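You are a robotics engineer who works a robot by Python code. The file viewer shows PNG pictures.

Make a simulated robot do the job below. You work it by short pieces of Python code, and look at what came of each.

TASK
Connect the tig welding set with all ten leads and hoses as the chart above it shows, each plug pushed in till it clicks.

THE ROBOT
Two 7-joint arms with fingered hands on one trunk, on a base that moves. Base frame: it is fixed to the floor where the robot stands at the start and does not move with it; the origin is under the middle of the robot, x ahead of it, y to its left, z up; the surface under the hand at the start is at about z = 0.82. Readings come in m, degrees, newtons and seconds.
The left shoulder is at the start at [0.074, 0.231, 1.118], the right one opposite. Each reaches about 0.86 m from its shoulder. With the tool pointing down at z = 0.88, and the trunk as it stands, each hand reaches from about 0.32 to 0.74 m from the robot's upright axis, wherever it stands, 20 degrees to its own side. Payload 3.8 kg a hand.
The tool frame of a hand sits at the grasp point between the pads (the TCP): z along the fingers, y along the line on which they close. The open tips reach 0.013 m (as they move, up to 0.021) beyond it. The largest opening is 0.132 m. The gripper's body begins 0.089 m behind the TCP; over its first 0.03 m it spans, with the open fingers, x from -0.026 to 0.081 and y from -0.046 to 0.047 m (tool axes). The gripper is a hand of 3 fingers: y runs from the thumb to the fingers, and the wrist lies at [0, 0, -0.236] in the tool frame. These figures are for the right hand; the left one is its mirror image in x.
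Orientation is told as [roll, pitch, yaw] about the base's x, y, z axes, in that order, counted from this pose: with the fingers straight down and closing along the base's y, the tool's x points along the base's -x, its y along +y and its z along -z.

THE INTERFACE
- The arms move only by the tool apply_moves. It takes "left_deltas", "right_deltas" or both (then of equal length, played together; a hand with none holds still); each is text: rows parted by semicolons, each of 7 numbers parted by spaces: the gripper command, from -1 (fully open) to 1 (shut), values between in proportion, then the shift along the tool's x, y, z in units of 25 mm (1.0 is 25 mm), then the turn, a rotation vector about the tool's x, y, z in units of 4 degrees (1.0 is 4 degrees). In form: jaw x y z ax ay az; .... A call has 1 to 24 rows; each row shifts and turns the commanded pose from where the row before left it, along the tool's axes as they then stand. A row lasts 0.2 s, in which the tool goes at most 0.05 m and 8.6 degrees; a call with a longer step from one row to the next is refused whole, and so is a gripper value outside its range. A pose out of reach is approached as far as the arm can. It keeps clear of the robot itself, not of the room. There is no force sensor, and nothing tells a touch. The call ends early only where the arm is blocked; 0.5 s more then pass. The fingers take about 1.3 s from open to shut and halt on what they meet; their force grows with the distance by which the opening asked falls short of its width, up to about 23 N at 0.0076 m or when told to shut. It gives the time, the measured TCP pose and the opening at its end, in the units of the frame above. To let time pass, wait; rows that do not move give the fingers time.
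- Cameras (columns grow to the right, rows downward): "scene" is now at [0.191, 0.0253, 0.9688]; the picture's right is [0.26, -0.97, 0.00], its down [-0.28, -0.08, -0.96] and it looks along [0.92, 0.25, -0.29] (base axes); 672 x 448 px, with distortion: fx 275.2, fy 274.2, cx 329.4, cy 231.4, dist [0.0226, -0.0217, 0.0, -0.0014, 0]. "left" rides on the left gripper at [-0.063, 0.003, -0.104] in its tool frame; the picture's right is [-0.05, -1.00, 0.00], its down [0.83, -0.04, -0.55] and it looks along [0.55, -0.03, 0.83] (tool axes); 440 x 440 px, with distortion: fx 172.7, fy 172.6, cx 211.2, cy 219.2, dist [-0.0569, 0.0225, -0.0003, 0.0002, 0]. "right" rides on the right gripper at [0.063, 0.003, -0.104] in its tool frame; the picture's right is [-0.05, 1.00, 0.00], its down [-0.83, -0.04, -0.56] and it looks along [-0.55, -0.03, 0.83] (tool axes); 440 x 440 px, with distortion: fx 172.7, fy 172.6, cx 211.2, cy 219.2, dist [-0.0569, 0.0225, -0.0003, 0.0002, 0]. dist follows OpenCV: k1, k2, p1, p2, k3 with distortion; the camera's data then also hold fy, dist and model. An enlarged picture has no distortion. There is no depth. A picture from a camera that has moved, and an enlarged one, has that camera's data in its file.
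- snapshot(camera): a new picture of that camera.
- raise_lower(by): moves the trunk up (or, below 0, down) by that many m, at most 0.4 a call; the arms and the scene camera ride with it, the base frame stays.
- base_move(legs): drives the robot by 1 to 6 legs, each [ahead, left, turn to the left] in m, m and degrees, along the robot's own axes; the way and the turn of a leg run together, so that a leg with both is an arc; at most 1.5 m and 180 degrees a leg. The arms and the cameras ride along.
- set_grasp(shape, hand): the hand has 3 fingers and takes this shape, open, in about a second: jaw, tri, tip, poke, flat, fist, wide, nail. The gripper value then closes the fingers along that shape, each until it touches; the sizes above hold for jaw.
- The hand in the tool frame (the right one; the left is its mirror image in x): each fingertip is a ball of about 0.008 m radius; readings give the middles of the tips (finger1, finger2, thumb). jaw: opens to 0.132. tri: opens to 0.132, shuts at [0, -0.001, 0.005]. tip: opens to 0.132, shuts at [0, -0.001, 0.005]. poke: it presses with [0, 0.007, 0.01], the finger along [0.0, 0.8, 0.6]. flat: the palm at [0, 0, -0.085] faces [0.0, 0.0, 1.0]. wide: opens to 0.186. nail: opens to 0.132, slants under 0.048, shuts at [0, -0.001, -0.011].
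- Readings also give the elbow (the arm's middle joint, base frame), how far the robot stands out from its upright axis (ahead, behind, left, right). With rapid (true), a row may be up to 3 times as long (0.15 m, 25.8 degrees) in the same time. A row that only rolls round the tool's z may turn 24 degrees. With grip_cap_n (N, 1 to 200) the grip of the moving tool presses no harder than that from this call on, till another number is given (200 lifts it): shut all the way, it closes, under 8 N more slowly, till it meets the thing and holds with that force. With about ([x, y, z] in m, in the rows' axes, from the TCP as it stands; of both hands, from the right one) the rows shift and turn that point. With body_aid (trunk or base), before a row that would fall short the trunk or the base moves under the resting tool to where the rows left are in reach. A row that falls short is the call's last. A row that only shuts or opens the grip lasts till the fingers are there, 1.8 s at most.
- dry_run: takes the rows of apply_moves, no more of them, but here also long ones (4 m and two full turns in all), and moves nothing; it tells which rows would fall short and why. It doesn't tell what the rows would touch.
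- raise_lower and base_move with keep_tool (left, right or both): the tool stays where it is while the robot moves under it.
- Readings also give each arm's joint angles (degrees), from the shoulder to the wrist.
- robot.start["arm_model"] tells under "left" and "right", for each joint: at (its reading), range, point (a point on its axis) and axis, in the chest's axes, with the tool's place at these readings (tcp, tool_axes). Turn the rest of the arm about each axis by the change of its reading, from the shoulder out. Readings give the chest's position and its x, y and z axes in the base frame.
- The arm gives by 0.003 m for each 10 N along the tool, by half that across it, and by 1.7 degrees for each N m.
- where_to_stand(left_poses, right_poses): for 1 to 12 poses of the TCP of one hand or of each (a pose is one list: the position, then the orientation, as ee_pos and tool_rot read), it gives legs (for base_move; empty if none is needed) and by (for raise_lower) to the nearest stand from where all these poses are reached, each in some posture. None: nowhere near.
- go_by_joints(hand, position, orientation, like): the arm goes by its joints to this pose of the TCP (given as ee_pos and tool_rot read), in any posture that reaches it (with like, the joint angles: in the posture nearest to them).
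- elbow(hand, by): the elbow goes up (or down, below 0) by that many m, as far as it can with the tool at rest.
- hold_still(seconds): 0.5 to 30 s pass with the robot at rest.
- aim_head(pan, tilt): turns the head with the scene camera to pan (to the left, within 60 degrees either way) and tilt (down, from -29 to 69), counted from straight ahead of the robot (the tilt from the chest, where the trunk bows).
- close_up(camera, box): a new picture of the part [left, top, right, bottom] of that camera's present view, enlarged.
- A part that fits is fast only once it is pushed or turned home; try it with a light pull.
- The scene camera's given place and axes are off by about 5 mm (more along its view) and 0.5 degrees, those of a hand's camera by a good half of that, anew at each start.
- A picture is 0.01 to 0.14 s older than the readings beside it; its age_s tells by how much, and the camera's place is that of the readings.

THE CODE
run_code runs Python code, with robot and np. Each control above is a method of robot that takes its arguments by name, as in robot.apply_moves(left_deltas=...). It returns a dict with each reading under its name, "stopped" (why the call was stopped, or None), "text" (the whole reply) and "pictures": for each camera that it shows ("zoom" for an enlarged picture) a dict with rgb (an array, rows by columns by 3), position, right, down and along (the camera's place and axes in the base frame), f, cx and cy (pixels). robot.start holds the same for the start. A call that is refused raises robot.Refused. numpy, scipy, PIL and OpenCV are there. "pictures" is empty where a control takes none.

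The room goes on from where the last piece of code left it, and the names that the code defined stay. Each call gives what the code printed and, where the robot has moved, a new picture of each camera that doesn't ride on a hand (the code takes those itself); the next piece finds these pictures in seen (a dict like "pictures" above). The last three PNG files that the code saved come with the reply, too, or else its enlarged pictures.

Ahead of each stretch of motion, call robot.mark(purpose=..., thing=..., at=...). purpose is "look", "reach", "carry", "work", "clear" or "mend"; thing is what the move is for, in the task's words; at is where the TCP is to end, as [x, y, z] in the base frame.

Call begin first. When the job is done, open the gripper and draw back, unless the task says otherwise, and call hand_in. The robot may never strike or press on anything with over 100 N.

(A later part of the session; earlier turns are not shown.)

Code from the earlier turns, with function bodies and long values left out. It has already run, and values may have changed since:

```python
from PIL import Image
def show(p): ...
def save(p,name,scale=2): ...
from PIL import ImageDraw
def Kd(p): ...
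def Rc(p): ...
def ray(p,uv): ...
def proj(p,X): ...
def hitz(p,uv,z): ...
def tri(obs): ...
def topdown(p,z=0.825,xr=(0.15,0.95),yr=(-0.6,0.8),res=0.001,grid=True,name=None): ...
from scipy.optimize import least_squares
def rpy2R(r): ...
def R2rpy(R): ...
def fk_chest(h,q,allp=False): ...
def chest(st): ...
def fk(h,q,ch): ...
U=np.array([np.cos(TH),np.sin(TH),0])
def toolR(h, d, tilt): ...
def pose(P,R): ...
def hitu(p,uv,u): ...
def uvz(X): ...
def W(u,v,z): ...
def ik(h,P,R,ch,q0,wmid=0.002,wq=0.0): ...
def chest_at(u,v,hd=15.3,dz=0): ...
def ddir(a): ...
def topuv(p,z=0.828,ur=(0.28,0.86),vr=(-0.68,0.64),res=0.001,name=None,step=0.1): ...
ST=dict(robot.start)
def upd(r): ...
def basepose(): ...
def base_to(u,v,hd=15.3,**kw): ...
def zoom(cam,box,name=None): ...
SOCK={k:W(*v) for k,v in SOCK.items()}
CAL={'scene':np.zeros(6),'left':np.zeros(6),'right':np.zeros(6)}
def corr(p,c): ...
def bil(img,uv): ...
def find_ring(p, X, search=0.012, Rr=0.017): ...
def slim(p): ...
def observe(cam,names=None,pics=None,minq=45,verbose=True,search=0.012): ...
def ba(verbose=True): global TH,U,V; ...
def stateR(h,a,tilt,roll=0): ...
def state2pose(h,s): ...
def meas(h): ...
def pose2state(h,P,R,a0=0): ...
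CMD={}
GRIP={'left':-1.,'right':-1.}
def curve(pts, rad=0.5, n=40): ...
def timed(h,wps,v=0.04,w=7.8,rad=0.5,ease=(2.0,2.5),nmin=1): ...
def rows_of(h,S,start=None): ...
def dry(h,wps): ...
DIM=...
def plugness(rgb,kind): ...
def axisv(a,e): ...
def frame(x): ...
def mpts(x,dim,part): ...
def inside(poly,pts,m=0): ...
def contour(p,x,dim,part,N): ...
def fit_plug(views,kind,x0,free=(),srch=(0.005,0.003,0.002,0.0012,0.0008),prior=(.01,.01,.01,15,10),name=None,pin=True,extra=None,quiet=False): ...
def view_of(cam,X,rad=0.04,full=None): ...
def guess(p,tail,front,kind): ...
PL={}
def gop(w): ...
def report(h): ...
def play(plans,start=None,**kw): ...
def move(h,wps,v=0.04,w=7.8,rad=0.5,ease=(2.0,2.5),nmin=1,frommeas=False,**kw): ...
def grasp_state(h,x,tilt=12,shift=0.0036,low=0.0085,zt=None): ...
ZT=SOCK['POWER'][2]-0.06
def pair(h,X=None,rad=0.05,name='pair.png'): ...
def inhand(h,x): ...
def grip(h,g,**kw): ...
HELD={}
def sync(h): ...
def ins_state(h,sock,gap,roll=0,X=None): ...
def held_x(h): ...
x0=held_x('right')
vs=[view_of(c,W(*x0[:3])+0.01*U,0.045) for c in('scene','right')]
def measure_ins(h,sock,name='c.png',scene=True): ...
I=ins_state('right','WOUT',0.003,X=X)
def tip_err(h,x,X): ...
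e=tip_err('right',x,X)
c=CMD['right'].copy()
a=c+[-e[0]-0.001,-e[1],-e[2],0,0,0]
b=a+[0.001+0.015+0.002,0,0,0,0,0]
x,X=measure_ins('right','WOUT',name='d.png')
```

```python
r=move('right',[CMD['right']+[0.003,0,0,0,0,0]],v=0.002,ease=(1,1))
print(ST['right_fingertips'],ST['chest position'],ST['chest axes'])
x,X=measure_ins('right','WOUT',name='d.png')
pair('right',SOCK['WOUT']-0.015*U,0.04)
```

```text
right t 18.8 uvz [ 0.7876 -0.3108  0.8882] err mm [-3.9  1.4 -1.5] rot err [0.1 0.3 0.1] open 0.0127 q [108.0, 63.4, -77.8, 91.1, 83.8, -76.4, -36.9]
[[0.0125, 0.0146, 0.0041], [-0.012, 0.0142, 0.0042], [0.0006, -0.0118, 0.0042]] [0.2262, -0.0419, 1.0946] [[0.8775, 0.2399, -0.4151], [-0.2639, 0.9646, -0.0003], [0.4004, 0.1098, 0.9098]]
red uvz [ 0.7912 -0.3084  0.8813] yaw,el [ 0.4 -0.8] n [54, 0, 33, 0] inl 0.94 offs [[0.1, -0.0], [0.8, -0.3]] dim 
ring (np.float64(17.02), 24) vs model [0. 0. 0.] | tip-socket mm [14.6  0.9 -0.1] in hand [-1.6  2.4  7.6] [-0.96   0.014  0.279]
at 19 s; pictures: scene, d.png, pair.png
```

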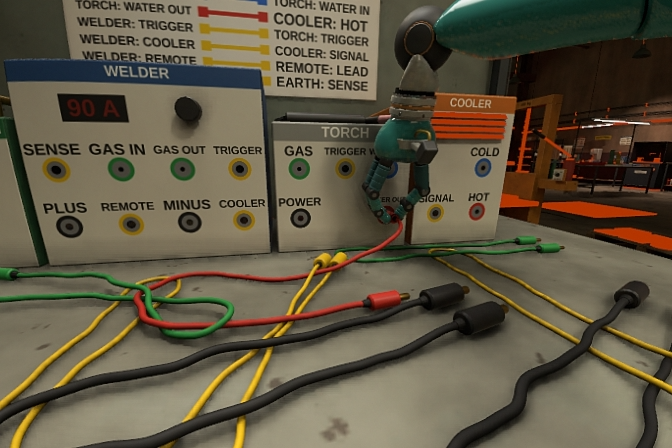

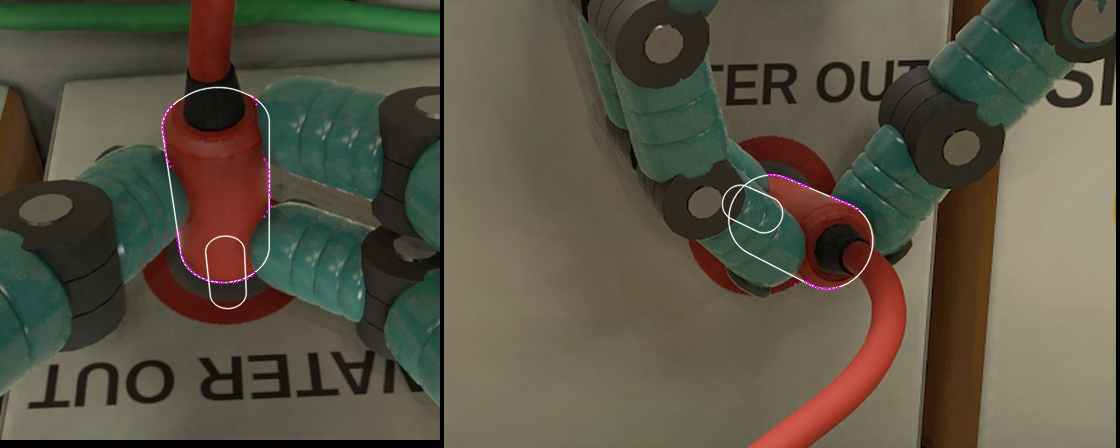

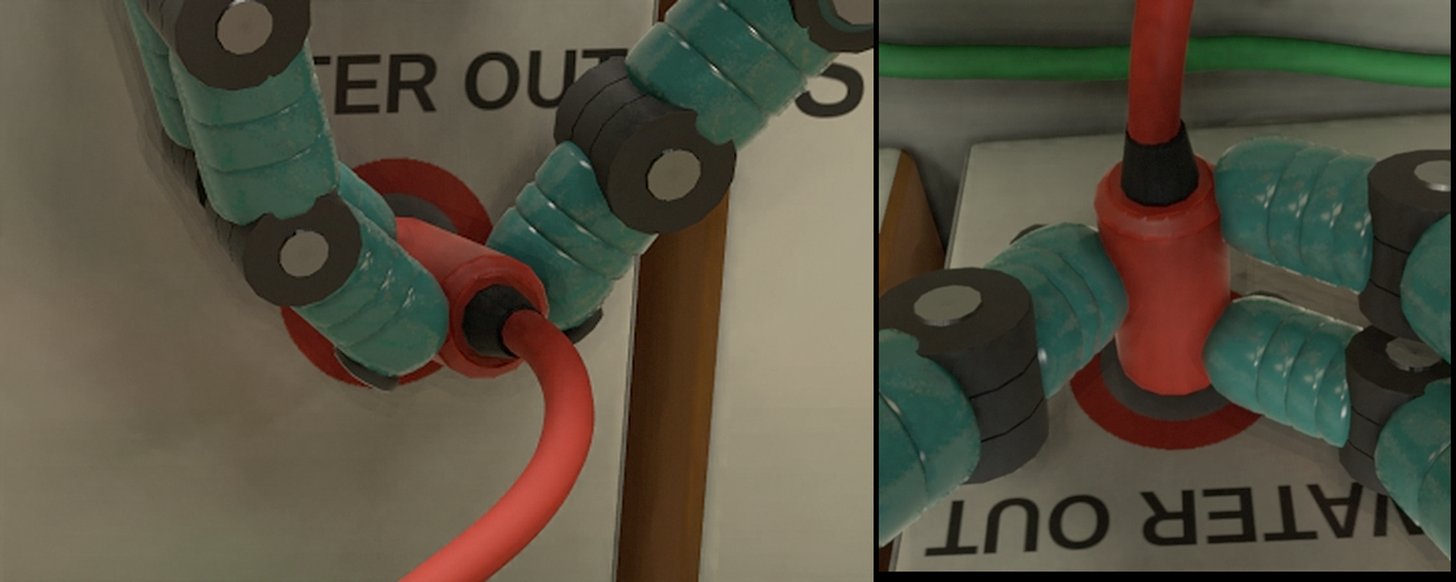

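```python
r=move('right',[CMD['right']+[-0.006,0,0,0,0,0]],v=0.003,ease=(1,1))
print(ST['right_fingertips'],ST['chest position'])
x,X=measure_ins('right','WOUT',name='d.png')
```

```text
right t 19.6 uvz [ 0.7863 -0.3109  0.8873] err mm [ 0.8  1.2 -2.4] rot err [ 0.1 -0.2  0. ] open 0.0125 q [107.9, 63.9, -77.6, 92.3, 83.2, -76.2, -36.0]
[[0.0125, 0.0146, 0.0041], [-0.012, 0.0142, 0.0042], [0.0006, -0.0118, 0.0042]] [0.2279, -0.0424, 1.0939]
red uvz [ 0.7907 -0.3089  0.881 ] yaw,el [ 0.3 -0.9] n [53, 0, 39, 0] inl 0.93 offs [[0.0, -0.0], [0.3, -0.6]] dim 
ring (np.float64(17.02), 25) vs model [-0.   0.8 -1.1] | tip-socket mm [14.1 -0.5  0.6] in hand [-2.5  2.   7.3] [-0.957  0.014  0.289]
at 20 s; pictures: scene, d.png
```

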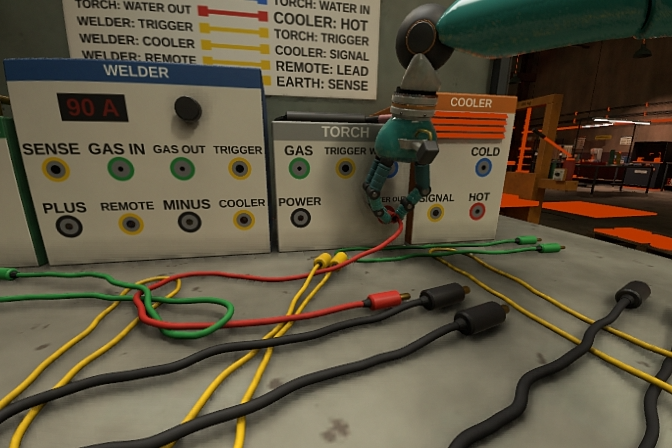

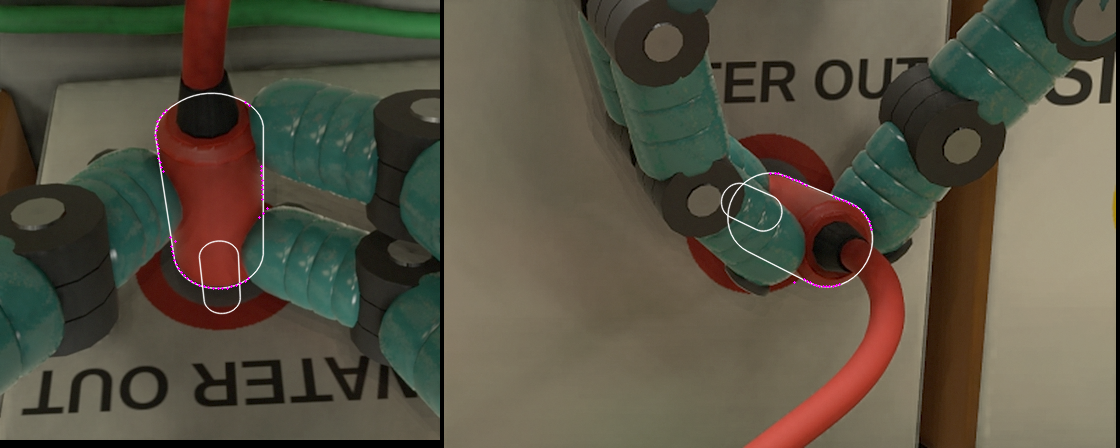

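```python
def scene_pic():
    return corr(robot.snapshot(camera='scene')['pictures']['scene'],CAL['scene'])
def onTable(kind,w=0.001): return lambda y:[(y[2]-(ZT+DIM[kind][1]+0.0004))/w]
ZT=SOCK['POWER'][2]-0.06
s=scene_pic()
g=guess(s,(368,301),(399,297),'red'); print(g)
PL['r2'],_=fit_plug([view_of('scene',W(*g[:3]),0.05)],'red',g,name='a.png',extra=onTable('red'),prior=(.01,.01,.01,15,2))
a=zoom('scene',[280,230,520,390]); save(a,'b.png',1.6)
topuv(s,ur=(0.4,0.82),vr=(-0.5,0.3),res=0.0006,name='c.png',z=ZT+0.006)
```

```text
[  0.6139  -0.23     0.8294 -86.5186   0.    ]
red uvz [ 0.6124 -0.2298  0.8294] yaw,el [-79.7  -1.2] n [95, 27] inl 0.98 offs [[-0.0, 0.5]] dim
at 20 s; pictures: a.png, b.png, c.png
```

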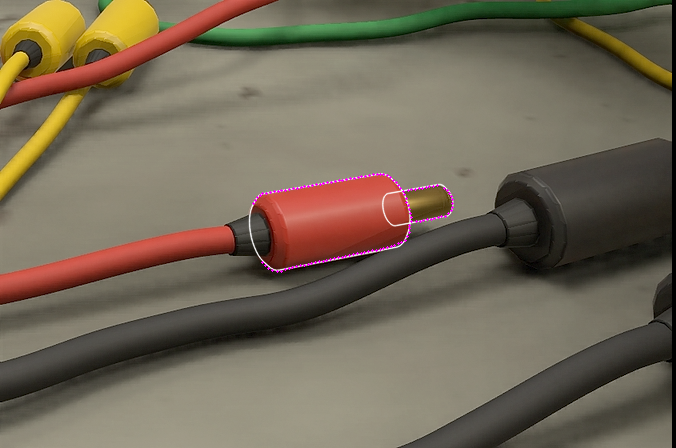

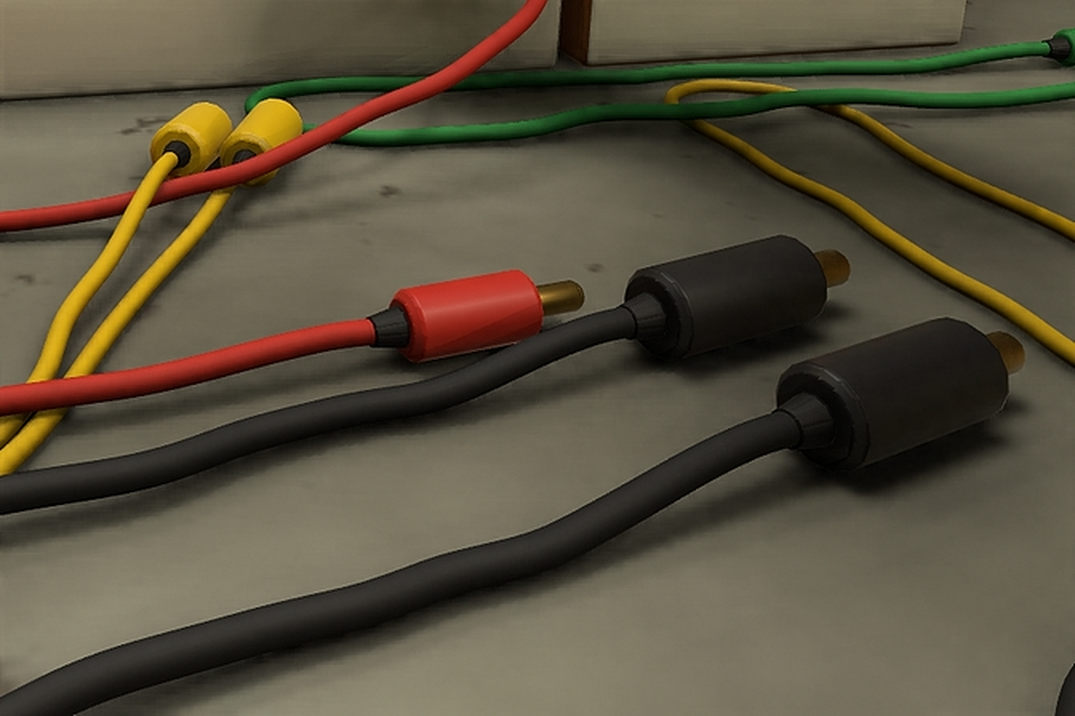

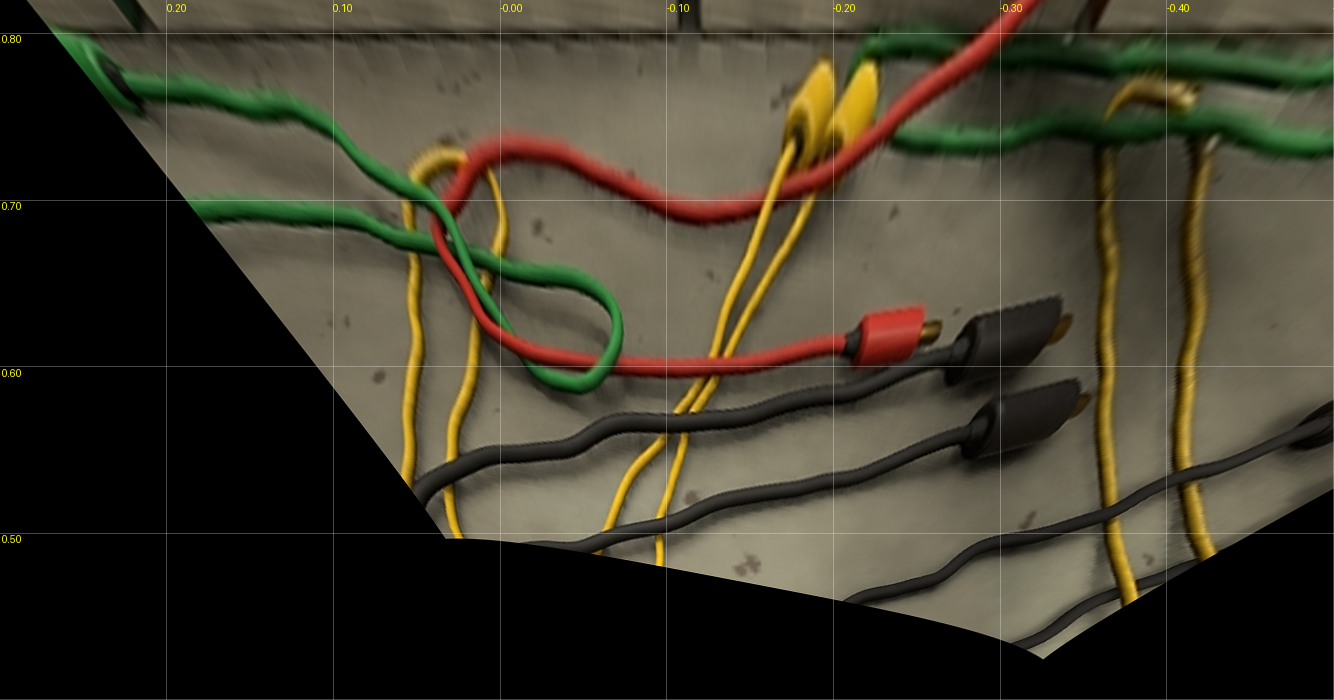

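```python
def release_and(h,wps,op=0.032,up=0.035,**kw):
    g=gop(op); c=CMD[h].copy(); R=state2pose(h,c)[1]
    a=c.copy(); a[:3]+=uvz(-R[:,2]*up)+[-0.008,0,0]
    GRIP[h]=g
    S=timed(h,[list(a)+[g]]+wps,**kw)
    return play({h:np.r_[[np.r_[c,g]],S]})
def hover(h,x,dz=0.045,op=0.030,**kw):
    G=grasp_state(h,x,**kw); return list(G+[0,0,dz,0,0,0])+[gop(op)]
robot.mark(purpose="clear",thing="red hose plug in TORCH: WATER OUT",at=W(0.765,-0.311,0.925).tolist())
H=hover('right',PL['r2'],op=0.024)
robot.mark(purpose="reach",thing="second red hose plug",at=W(*grasp_state('right',PL['r2'])[:3]).tolist())
r=release_and('right',[H],rad=0.8)
g=PL['r2']; PL['r2'],_=fit_plug([view_of(c,W(*g[:3]),0.045) for c in('right','scene')],'red',g,name='a.png')
def seated(sock,kind,cams=('scene',),name='s.png',rad=0.04):
    Lb=DIM[kind][0]; x0=np.r_[uvz(SOCK[sock]-U*(Lb/2+0.001)),0,0]; vs=[]
    for c in cams:
        p=view_of(c,W(*x0[:3]),rad); r=find_ring(p,SOCK[sock],0.004)
        if r and r[2]>=25: p['position']=p['position']-(r[3]-SOCK[sock])
        p['sig']=0.0002; vs.append(p)
    x,_=fit_plug(vs,kind,x0,prior=(.004,.0003,.0003,2,2),pin=False,name=name,quiet=True,srch=(0.003,0.002,0.0012,0.0008))
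    gap=SOCK[sock]@U-x[0]-Lb/2; print(sock,'gap mm',round(gap*1000,1),'ring',None if r is None else r[2]); return gap
seated('WOUT','red')
save(robot.snapshot(camera='right')['pictures']['right'],'b.png')
```

```text
right t 23.7 uvz [ 0.6118 -0.2258  0.8797] err mm [ 0.1 -0.3 -1.2] rot err [ 0.2 -0.3 -0.1] open 0.0237 q [113.4, 53.5, -79.8, 114.3, 91.7, -95.0, 74.4]
red uvz [ 0.6106 -0.229   0.8299] yaw,el [-81.   -0.4] n [95, 22, 94, 27] inl 0.94 offs [[-0.2, 0.0], [-0.1, 0.2]] dim 
WOUT gap mm 0.3 ring None
at 24 s; pictures: scene, a.png, s.png, b.png
```

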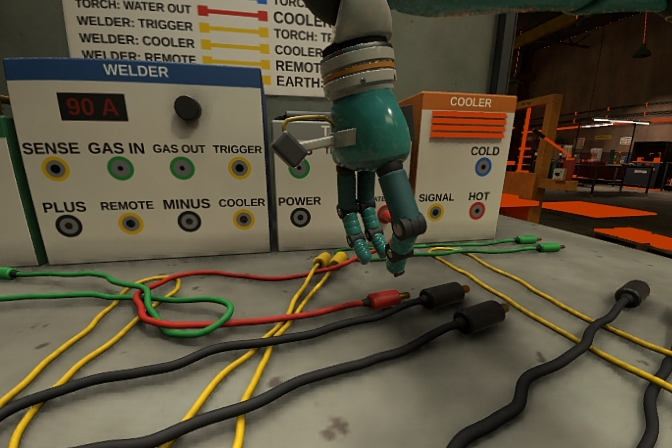

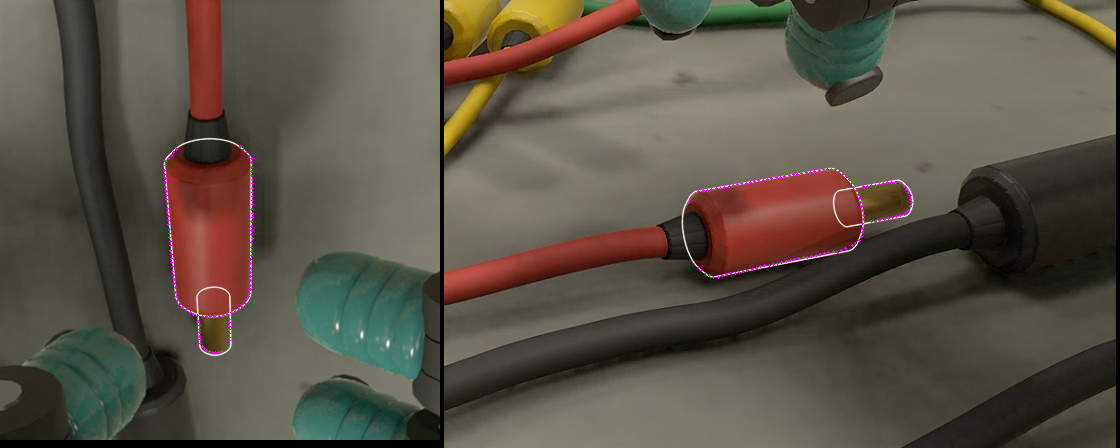

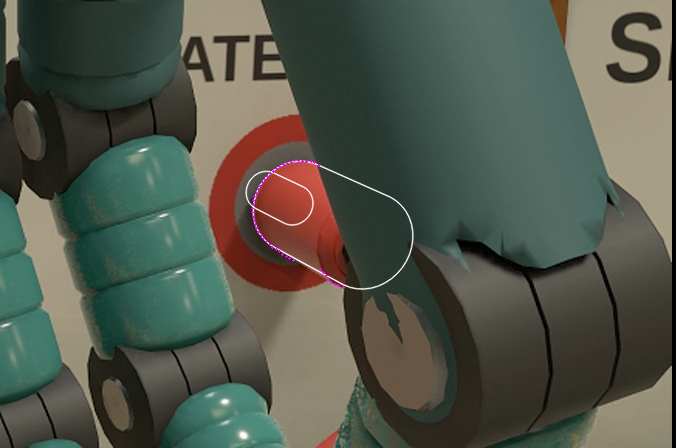

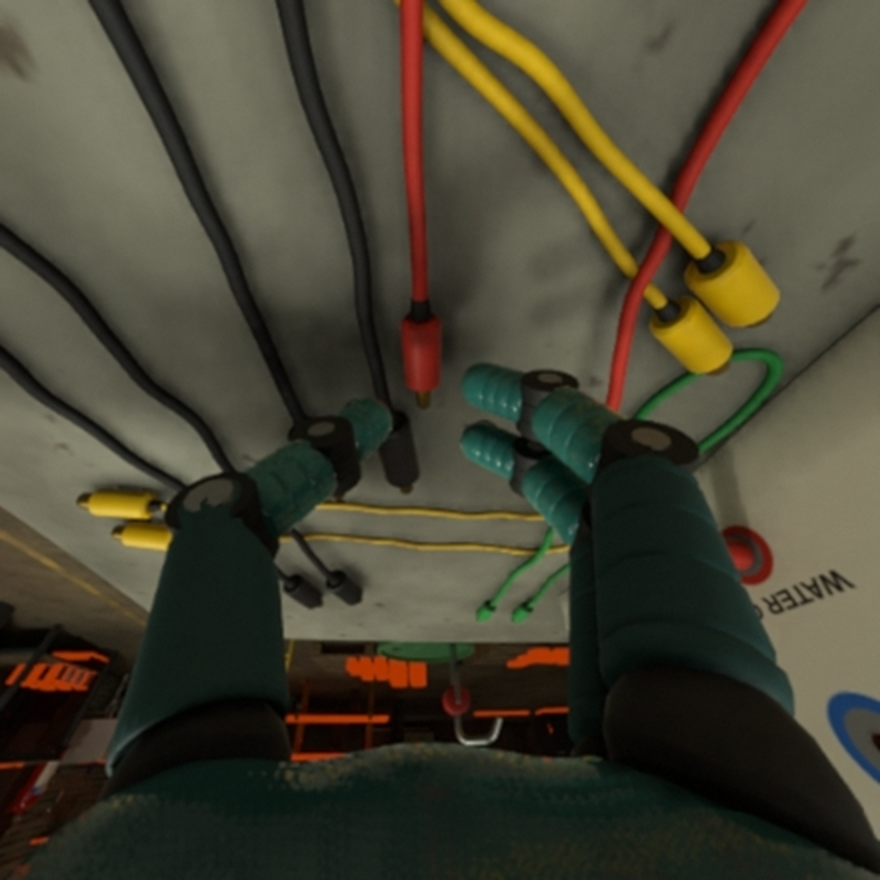

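```python
def side(h,s):  # unit vector (u,v,z) from thumb to fingers
    return uvz(stateR(h,*s[3:6])[:,1])
def descend(h,x,op=0.030,nudge=0.0,shut=True,**kw):
    kw.setdefault('shift',0.0043)
    G=grasp_state(h,x,**kw); sync(h); y=np.r_[side(h,G),0,0,0]; g=gop(op)
    if nudge: wps=[list(G+y*np.sign(nudge)*0.001+[0,0,0.012,0,0,0])+[g],list(G+y*np.sign(nudge)*0.001+[0,0,0.008,0,0,0])+[g],list(G+y*nudge)+[g]]
    else: wps=[list(G+[0,0,0.02,0,0,0])+[g],list(G)+[g]]
    S=timed(h,wps,v=0.016,ease=(1,3.5 if nudge else 2.5))
    if shut: S=np.r_[S,S[-1:],[np.r_[S[-1][:6],1.0]]]
    return play({h:S})
def after_grasp(h,kind,x0,name='g.png',scene=True):
    print(ST[h+'_fingertips'])
    vs=[view_of(c,W(*x0[:3]),0.045) for c in((h,'scene') if scene else (h,))]
    x,_=fit_plug(vs,kind,x0,name=name,prior=(.004,.004,.003,8,6)); HELD[h]=(kind,*inhand(h,x)); print('in hand',(HELD[h][1]*1000).round(1),HELD[h][2].round(3)); return x
def expect(h,x):
    P,R=meas(h); x=x.copy(); C=W(*x[:3]); C-=R[:,1]*((C-P)@R[:,1]); x[:3]=uvz(C); return x
r=descend('right',PL['r2'],op=0.022,nudge=0.007)
x=after_grasp('right','red',expect('right',PL['r2']))
```

```text
right t 26.5 uvz [ 0.6159 -0.2224  0.8386] err mm [-0.9  0.5  2.7] rot err [-0.3  0.5  0.2] open 0.0116 q [109.5, 50.6, -82.1, 111.3, 87.4, -92.7, 74.8]
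[[0.0117, 0.0051, 0.0042], [-0.0115, 0.0014, 0.0039], [0.0003, -0.0225, 0.0039]]
red uvz [ 0.6093 -0.2306  0.8295] yaw,el [-83.3  -1.2] n [37, 8, 42, 17] inl 0.8 offs [[-0.1, 0.1], [-0.1, 0.5]] dim 
in hand [-5.  -7.7 10.4] [-0.972 -0.044  0.232]
at 27 s; pictures: scene, g.png
```

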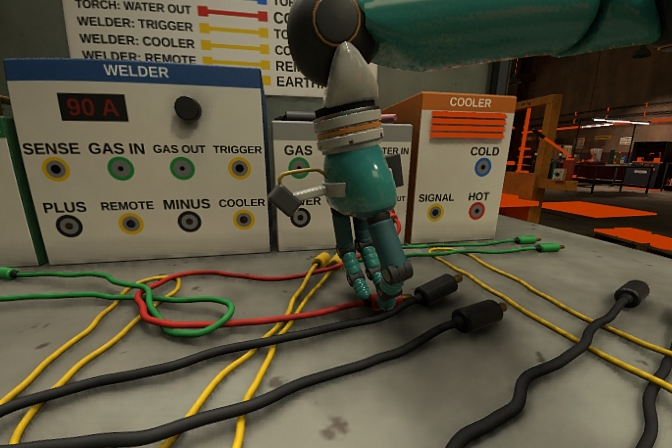

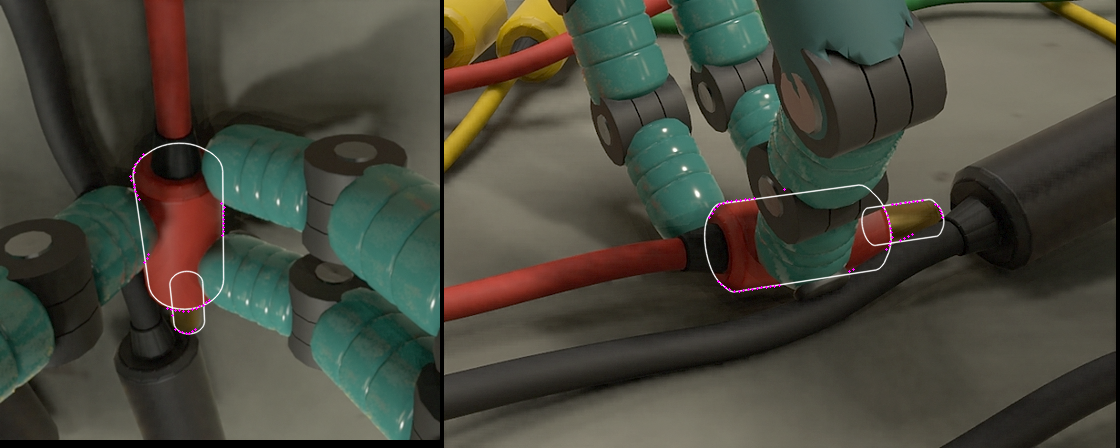

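```python
robot.mark(purpose="mend",thing="second red hose plug",at=W(*(CMD['right'][:3]+[0.016,0,0])).tolist())
c=CMD['right'].copy(); y=np.r_[side('right',c),0,0,0]
S=timed('right',[c+[0,0,0.004,0,0,0]+y*0.003,c+y*0.018+[0,0,0.003,0,0,0]],v=0.008)
r=play({'right':np.r_[S,[np.r_[S[-1][:6],gop(0.036)]]]})
print(ST['right_fingertips'])
x0=held_x('right'); PL['r2'],_=fit_plug([view_of(c,W(*x0[:3]),0.045) for c in('right','scene')],'red',x0,name='a.png',srch=(0.008,0.005,0.003,0.002,0.0012,0.0008)); print(inhand('right',PL['r2']))
```

```text
right t 29.5 uvz [ 0.6352 -0.2195  0.8378] err mm [ 0.7  0.5 -1.1] rot err [ 0.  -0.2 -0. ] open 0.0357 q [109.5, 49.7, -82.0, 107.8, 86.7, -92.3, 72.4]
[[0.012, 0.0251, 0.0053], [-0.0127, 0.026, 0.0048], [-0.0001, -0.0265, 0.0043]]
red uvz [ 0.6249 -0.2325  0.8301] yaw,el [-78.8  -1.7] n [93, 19, 21, 14] inl 0.86 offs [[-0.2, 0.1], [-0.9, -0.2]] dim 
(array([-0.0094, -0.0122,  0.0098]), array([-0.9708,  0.0374,  0.2371]))
at 30 s; pictures: scene, a.png
```

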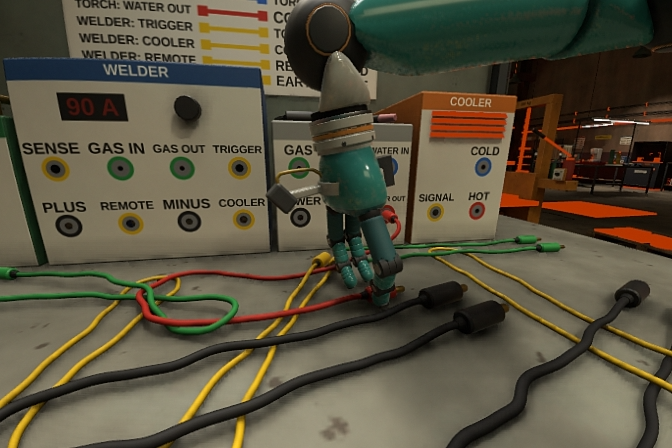

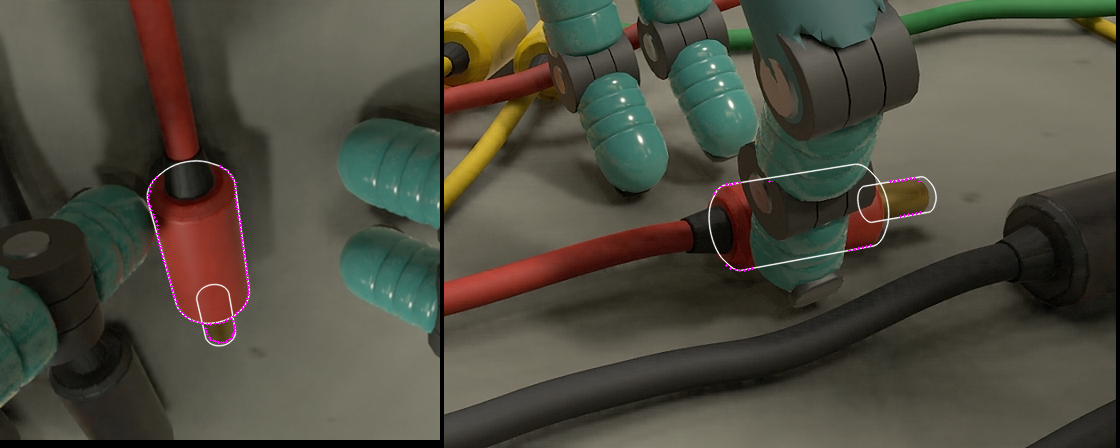

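```python
PL['r2'][1]+=0.0007
G=grasp_state('right',PL['r2'],shift=0.0040,low=0.0078); sync('right'); g=gop(0.024)
S=timed('right',[list(G)+[g]],v=0.005,nmin=3)
r=play({'right':np.r_[S,S[-1:],[np.r_[S[-1][:6],1.0]]]})
x=after_grasp('right','red',expect('right',PL['r2']))
```

```text
right t 32.0 uvz [ 0.6236 -0.2279  0.8365] err mm [-0.4 -0.9  1.3] rot err [0. 0. 0.] open 0.01 q [110.7, 51.9, -83.3, 111.6, 87.2, -91.2, 72.0]
[[0.0121, 0.0139, 0.0048], [-0.0124, 0.0139, 0.0056], [-0.0003, -0.0123, 0.0035]]
red uvz [ 0.6263 -0.2349  0.8292] yaw,el [-81.1  -0.6] n [55, 17, 42, 24] inl 0.82 offs [[-0.0, 0.1], [-0.3, 0.5]] dim 
in hand [-5.7  1.3  8.6] [-0.975 -0.04   0.217]
at 32 s; pictures: scene, g.png
```

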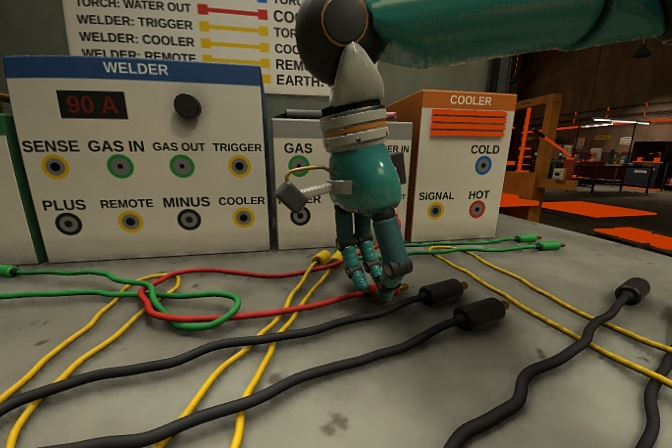

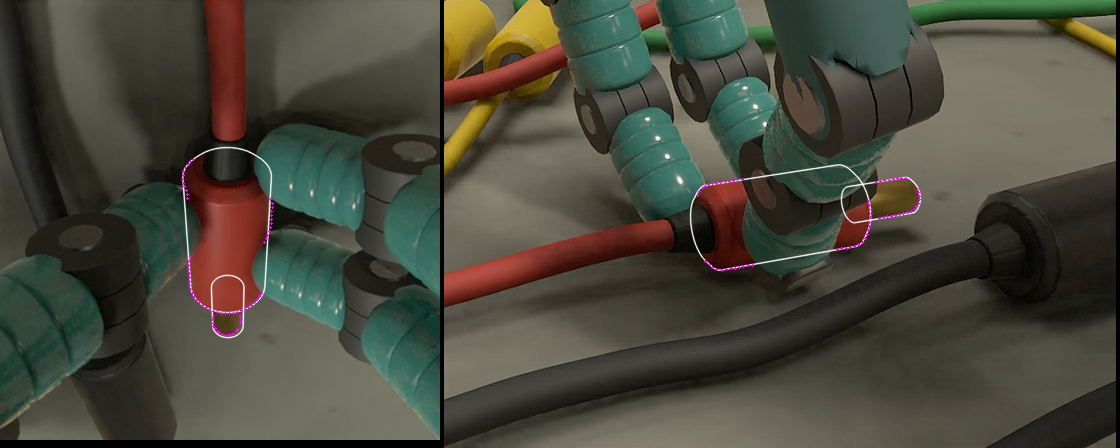

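```python
def carry(h,sock,via,gap=0.012,roll=0,back=0.045,**kw):
    sync(h); I=ins_state(h,sock,gap,roll); pre=I+[-back,0,0.004,0,0,0]
    return move(h,via+[pre,I],**kw)
robot.mark(purpose="carry",thing="red hose plug to COOLER: HOT",at=W(*ins_state('right','HOT',0)[:3]).tolist())
r=carry('right','HOT',[[0.626,-0.235,0.89,-79,12,0],[0.67,-0.42,0.915,-35,12,0]],v=0.035)
print(ST['right_fingertips'])
o=observe('right',verbose=False); print(o.keys()); observe('scene',verbose=False); ba()
x,X=measure_ins('right','HOT')
```

```text
right t 35.6 uvz [ 0.7549 -0.4904  0.8859] err mm [-2.4  0.3 -2.2] rot err [ 0.1  0.4 -0.1] open 0.0 q [101.6, 84.2, -77.4, 90.0, 93.5, -72.7, -63.0]
[[0.0121, 0.0028, 0.0042], [-0.0121, 0.0013, 0.0035], [0.0006, -0.0001, 0.0029]]
dict_keys(['WOUT', 'COLD'])
scene [-0.8 -1.4 -4.8] [ 0.25 -0.11 -0.1 ] sd [1.  1.5 0.8]
left [0. 0. 0.] [-0.  0.  0.] sd [2.5 2.5 3.5]
right [-0.  -0.   2.8] [-0.01 -0.24  0.19] sd [0.7 1.3 1.2]
angle 16.14 u,z [0.8086 0.8809 0.9611] sd [0.6 1.7 1.7] rms mm 0.07
last views [[ 0.02  0.   -0.04 -0.    0.    0.  ]
 [ 0.03  0.13 -0.1  -0.01 -0.02 -0.02]
 [ 0.    0.01  0.04 -0.01 -0.    0.01]]
red uvz [ 0.7615 -0.4895  0.8786] yaw,el [-0.9 -1.2] n [0, 6, 8, 4] inl 0.94 offs [[-0.0, -0.1], [-0.1, -0.3]] dim 
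ring (np.float64(16.74), 37) vs model [ 0.  -0.1  0. ] | tip-socket mm [-15.2  -0.3  -3. ] in hand [-5.   0.8  8.6] [-0.971 -0.054  0.232]
at 36 s; pictures: scene, c.png
```

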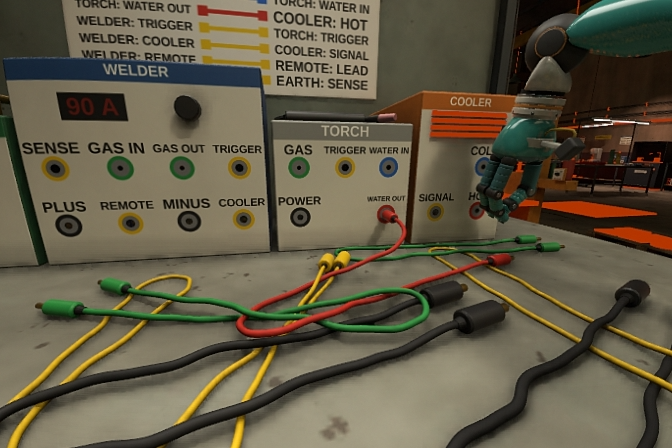

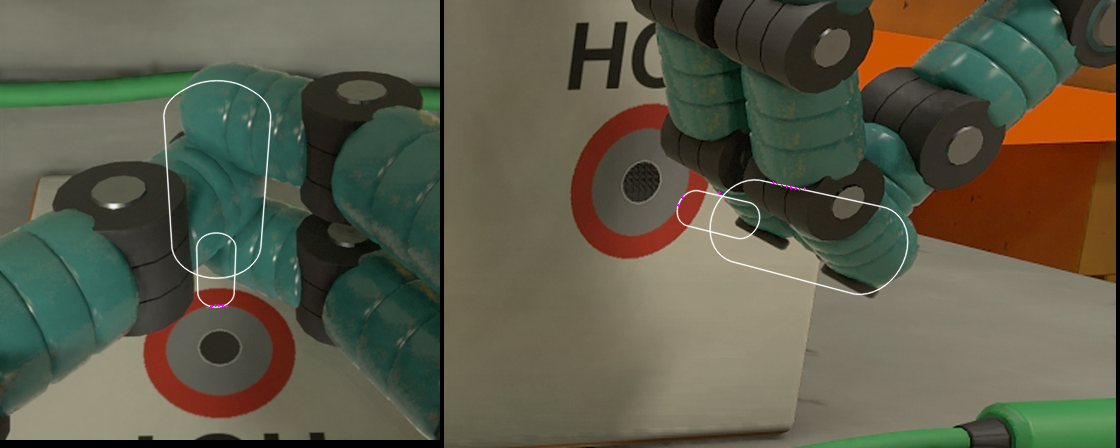

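```python
s=scene_pic()
g=guess(s,(488,261),(511,259),'red'); print(g)
PL['r2'],_=fit_plug([view_of(c,W(*g[:3]),0.05) for c in('scene',)],'red',g,name='a.png',extra=onTable('red'),prior=(.01,.01,.01,20,2))
a=zoom('scene',[440,50,620,290]); save(np.clip(255*(a['rgb']/255.)**0.7,0,255).astype(np.uint8),'b.png',2)
topuv(s,ur=(0.4,0.82),vr=(-0.65,0.25),res=0.0006,name='c.png',z=ZT+0.006)
```

```text
[  0.6909  -0.4428   0.8294 -88.5237   0.    ]
red uvz [ 0.6889 -0.4397  0.83  ] yaw,el [-75.6  -2.8] n [88, 16] inl 0.99 offs [[-0.1, -0.3]] dim
at 36 s; pictures: a.png, b.png, c.png
```

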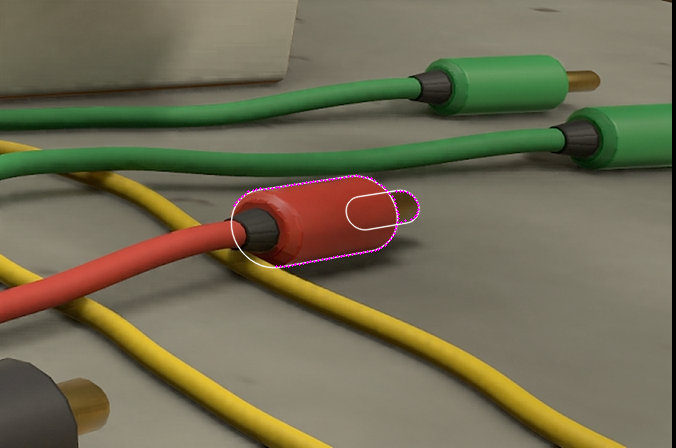

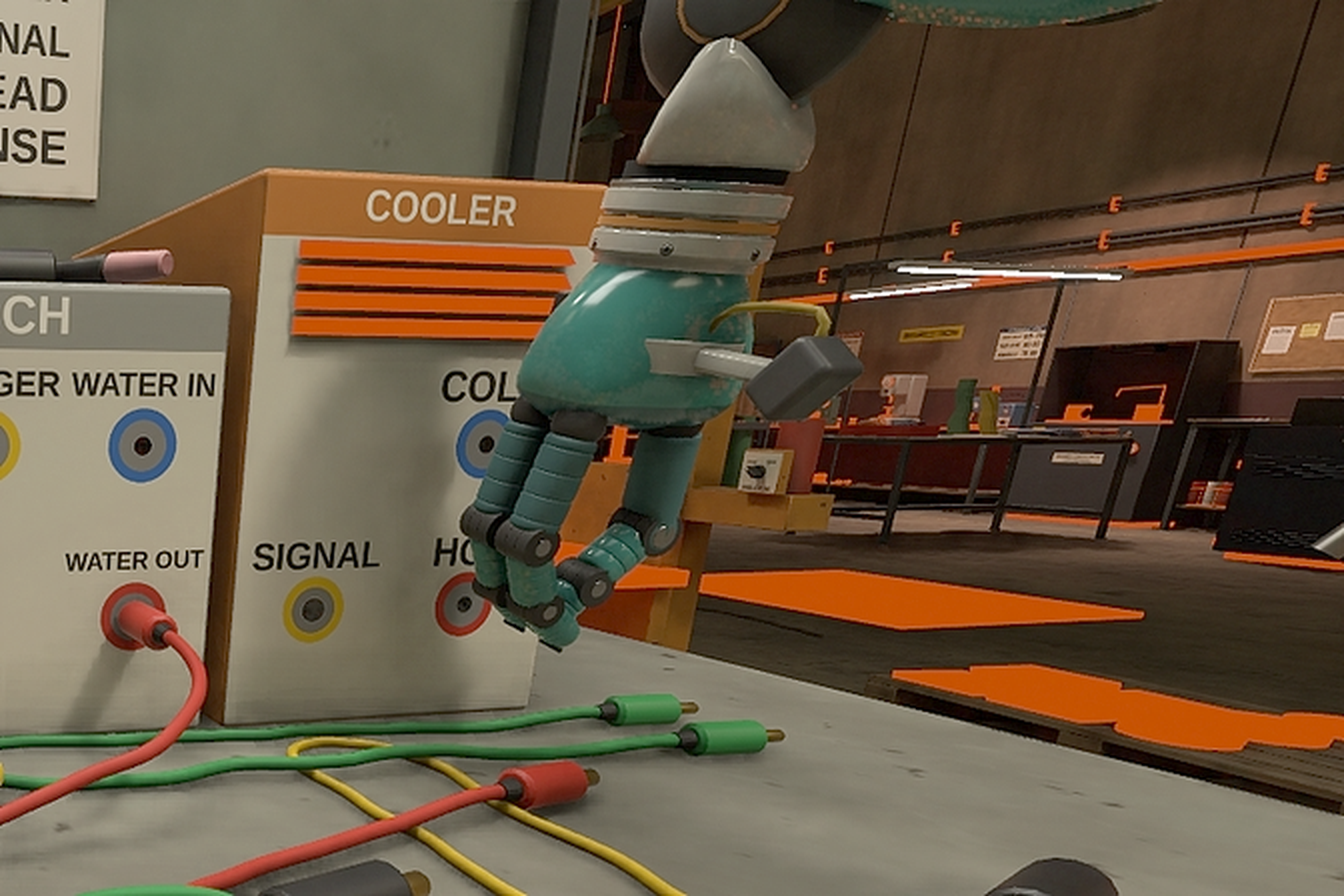

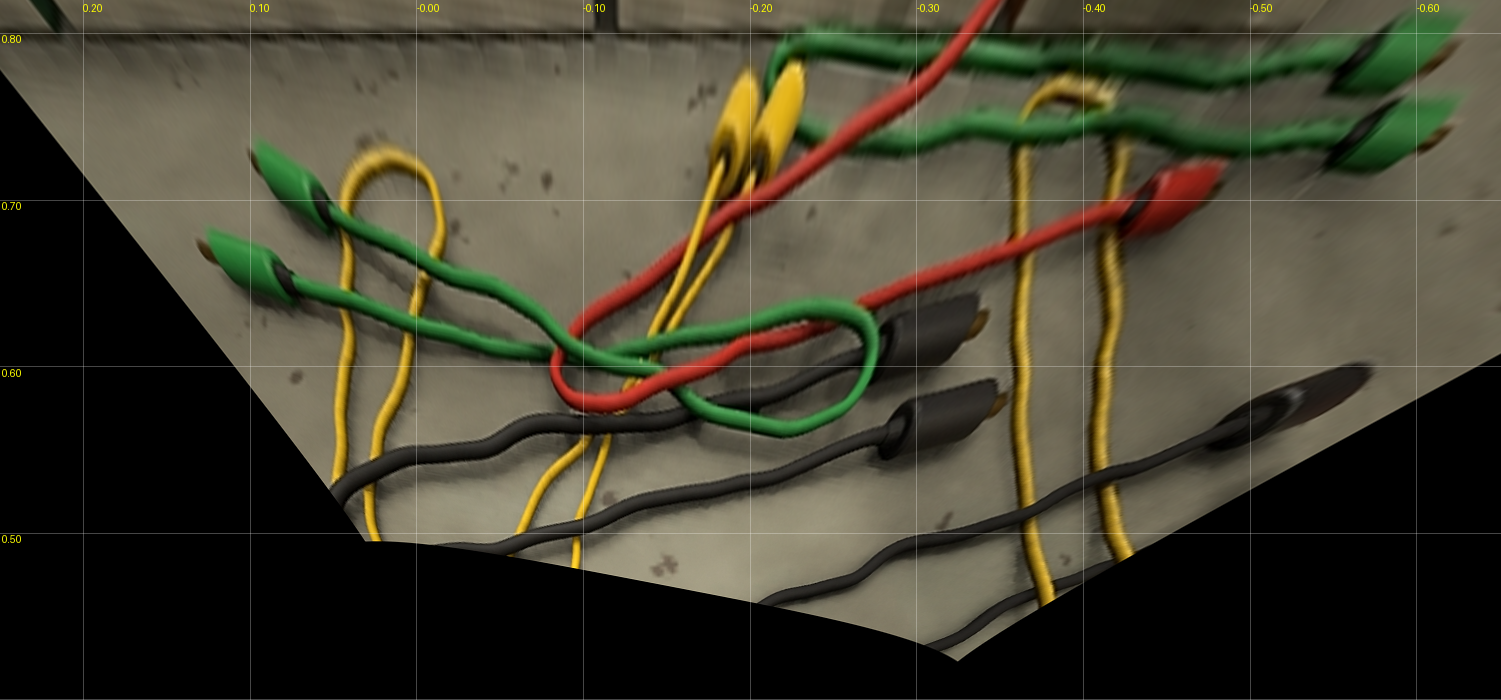

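```python
def grasp_state(h,x,tilt=10,shift=0.0033,low=0.0087,roll=4,zt=None):
    # roll>0 lowers the thumb side; the lowest fingertip ball stays 'low' over the table
    t=np.radians(tilt); d=ddir(x[3]); rl=roll*(1 if h=='right' else -1); R=stateR(h,x[3],tilt,rl); zt=ZT if zt is None else zt
    tips=np.array([[0.0121,0.019,0.005],[-0.0121,0.019,0.005],[0,-0.019,0.0045]])@R.T; mid=R@np.array([0,0,0.005])
    zc=max(zt+low-(tips[:,2].min()-mid[2]),x[2]-0.0005)
    M=W(x[0],x[1],zc)-d*shift
    return np.r_[uvz(M-mid),x[3],tilt,rl]
G=grasp_state('right',PL['r2']); P,R=state2pose('right',G); print(G,(np.array([[0.0121,0.016,0.005],[-0.0121,0.016,0.005],[0,-0.016,0.0045]])@R.T+P)[:,2]-ZT)
robot.mark(purpose="mend",thing="dropped red hose plug",at=W(*G[:3]).tolist())
sync('right'); H=hover('right',PL['r2'],dz=0.04,op=0.03)
r=move('right',[list(CMD['right']+[-0.03,0.005,0,-10,0,0])+[gop(0.015)],H],rad=0.8)
g=PL['r2']; PL['r2'],_=fit_plug([view_of(c,W(*g[:3]),0.045) for c in('right','scene')],'red',g,name='a.png')
def topcam(h,x,rad=0.05,name='t.png',z=0.003,marks=None,res=0.00015):
    p=view_of(h,W(*x[:3]),rad*1.3)
    I=topuv(p,z=ZT+z,ur=(x[0]-rad,x[0]+rad),vr=(x[1]-rad,x[1]+rad),res=res,step=0.01); I=Image.fromarray(np.clip(255*(np.array(I)/255.)**0.7,0,255).astype(np.uint8))
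    D=ImageDraw.Draw(I)
    if marks is not None:
        G,op=marks; P,R=state2pose(h,G)
        for t in [[0.0121,op/2+.008,0.005],[-0.0121,op/2+.008,0.005],[0,-op/2-.008,0.0045]]:
            q=uvz(P+R@np.array(t)); cy=(x[0]+rad-q[0])/res; cx=(x[1]+rad-q[1])/res; rr=0.0075/res; D.ellipse([cx-rr,cy-rr,cx+rr,cy+rr],outline=(0,255,255))
    I.save(name)
topcam('right',PL['r2'],marks=(grasp_state('right',PL['r2']),0.022))
```

```text
[  0.6875  -0.4357   0.8354 -75.598   10.       4.    ] [0.0086 0.0127 0.0089]
right t 38.7 uvz [ 0.6879 -0.4358  0.8742] err mm [ 0.3 -0.1 -1.2] rot err [-0.2  0.   0.4] open 0.0275 q [105.8, 82.3, -80.7, 107.4, 86.8, -83.4, 34.8]
red uvz [ 0.6904 -0.4413  0.8293] yaw,el [-77.   -2.3] n [95, 22, 87, 6] inl 0.97 offs [[-0.2, 0.0], [-0.5, -0.2]] dim
at 39 s; pictures: scene, a.png, t.png
```

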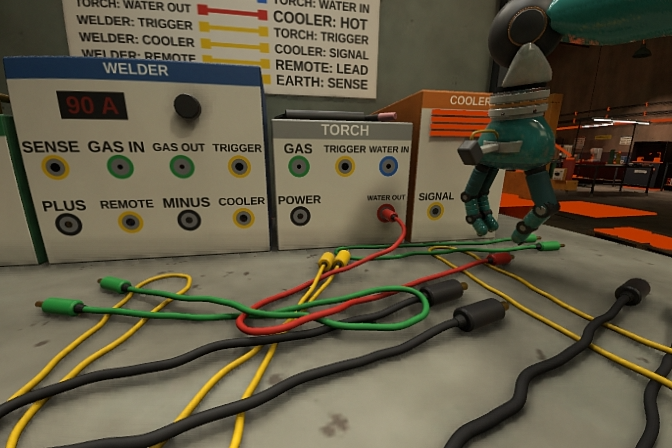

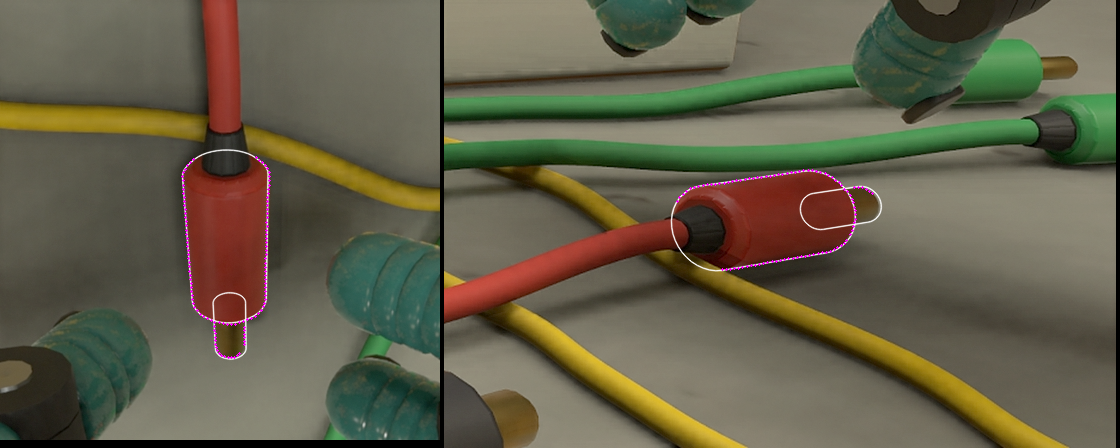

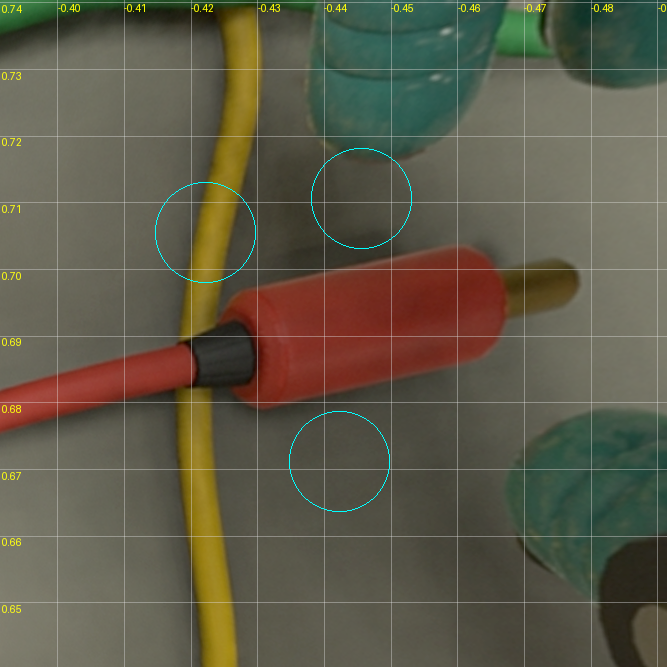

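```python
r=descend('right',PL['r2'],op=0.025,tilt=9,roll=11,shift=0.003,low=0.0085)
x=after_grasp('right','red',expect('right',PL['r2']))
```

```text
right t 41.1 uvz [ 0.6896 -0.4366  0.8383] err mm [0.9 1.3 0.9] rot err [-0.1  0.   0.1] open 0.0091 q [99.9, 84.8, -81.1, 112.1, 79.2, -73.1, 40.7]
[[0.0121, 0.0135, 0.0057], [-0.0122, 0.0133, 0.0054], [0.0004, -0.0122, 0.0033]]
red uvz [ 0.6927 -0.4394  0.8292] yaw,el [-73.5  -2.2] n [55, 19, 50, 0] inl 0.85 offs [[0.0, -0.1], [0.5, -0.2]] dim 
in hand [-1.9  0.6  9.8] [-0.977  0.051  0.205]
at 41 s; pictures: scene, g.png
```

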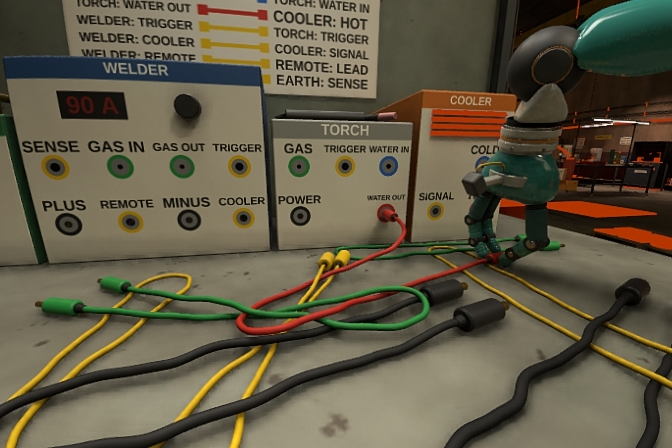

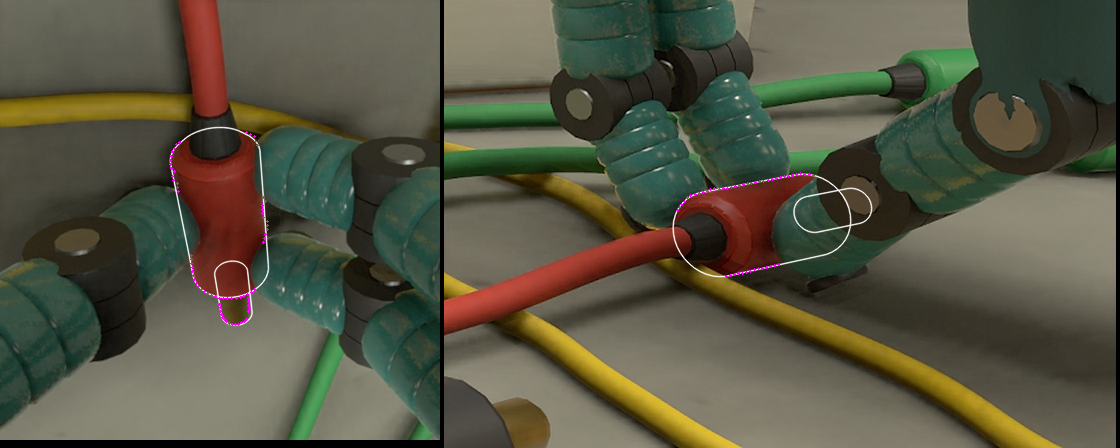

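```python
robot.mark(purpose="carry",thing="red hose plug to COOLER: HOT",at=W(*ins_state('right','HOT',0)[:3]).tolist())
r=carry('right','HOT',[list(CMD['right']+[0,0,0.03,0,0,0])],v=0.025,w=6,back=0.03)
print(ST['right_fingertips'])
x,X=measure_ins('right','HOT')
```

```text
right t 44.9 uvz [ 0.7623 -0.4914  0.8902] err mm [ 1.6 -1.5  0.1] rot err [ 0.2  0.2 -0.5] open 0.009 q [102.3, 82.7, -77.5, 87.8, 93.0, -74.2, -58.1]
[[0.0121, 0.0135, 0.0057], [-0.012, 0.0123, 0.0045], [0.0004, -0.0122, 0.0033]]
red uvz [ 0.7653 -0.4927  0.8808] yaw,el [-2.1 -0.4] n [51, 21, 33, 3] inl 0.94 offs [[-0.0, -0.0], [0.4, -0.3]] dim 
ring None vs model [0. 0. 0.] | tip-socket mm [-11.4  -4.4  -0.3] in hand [-1.  -1.2  9.8] [-0.978  0.023  0.209]
at 45 s; pictures: scene, c.png
```

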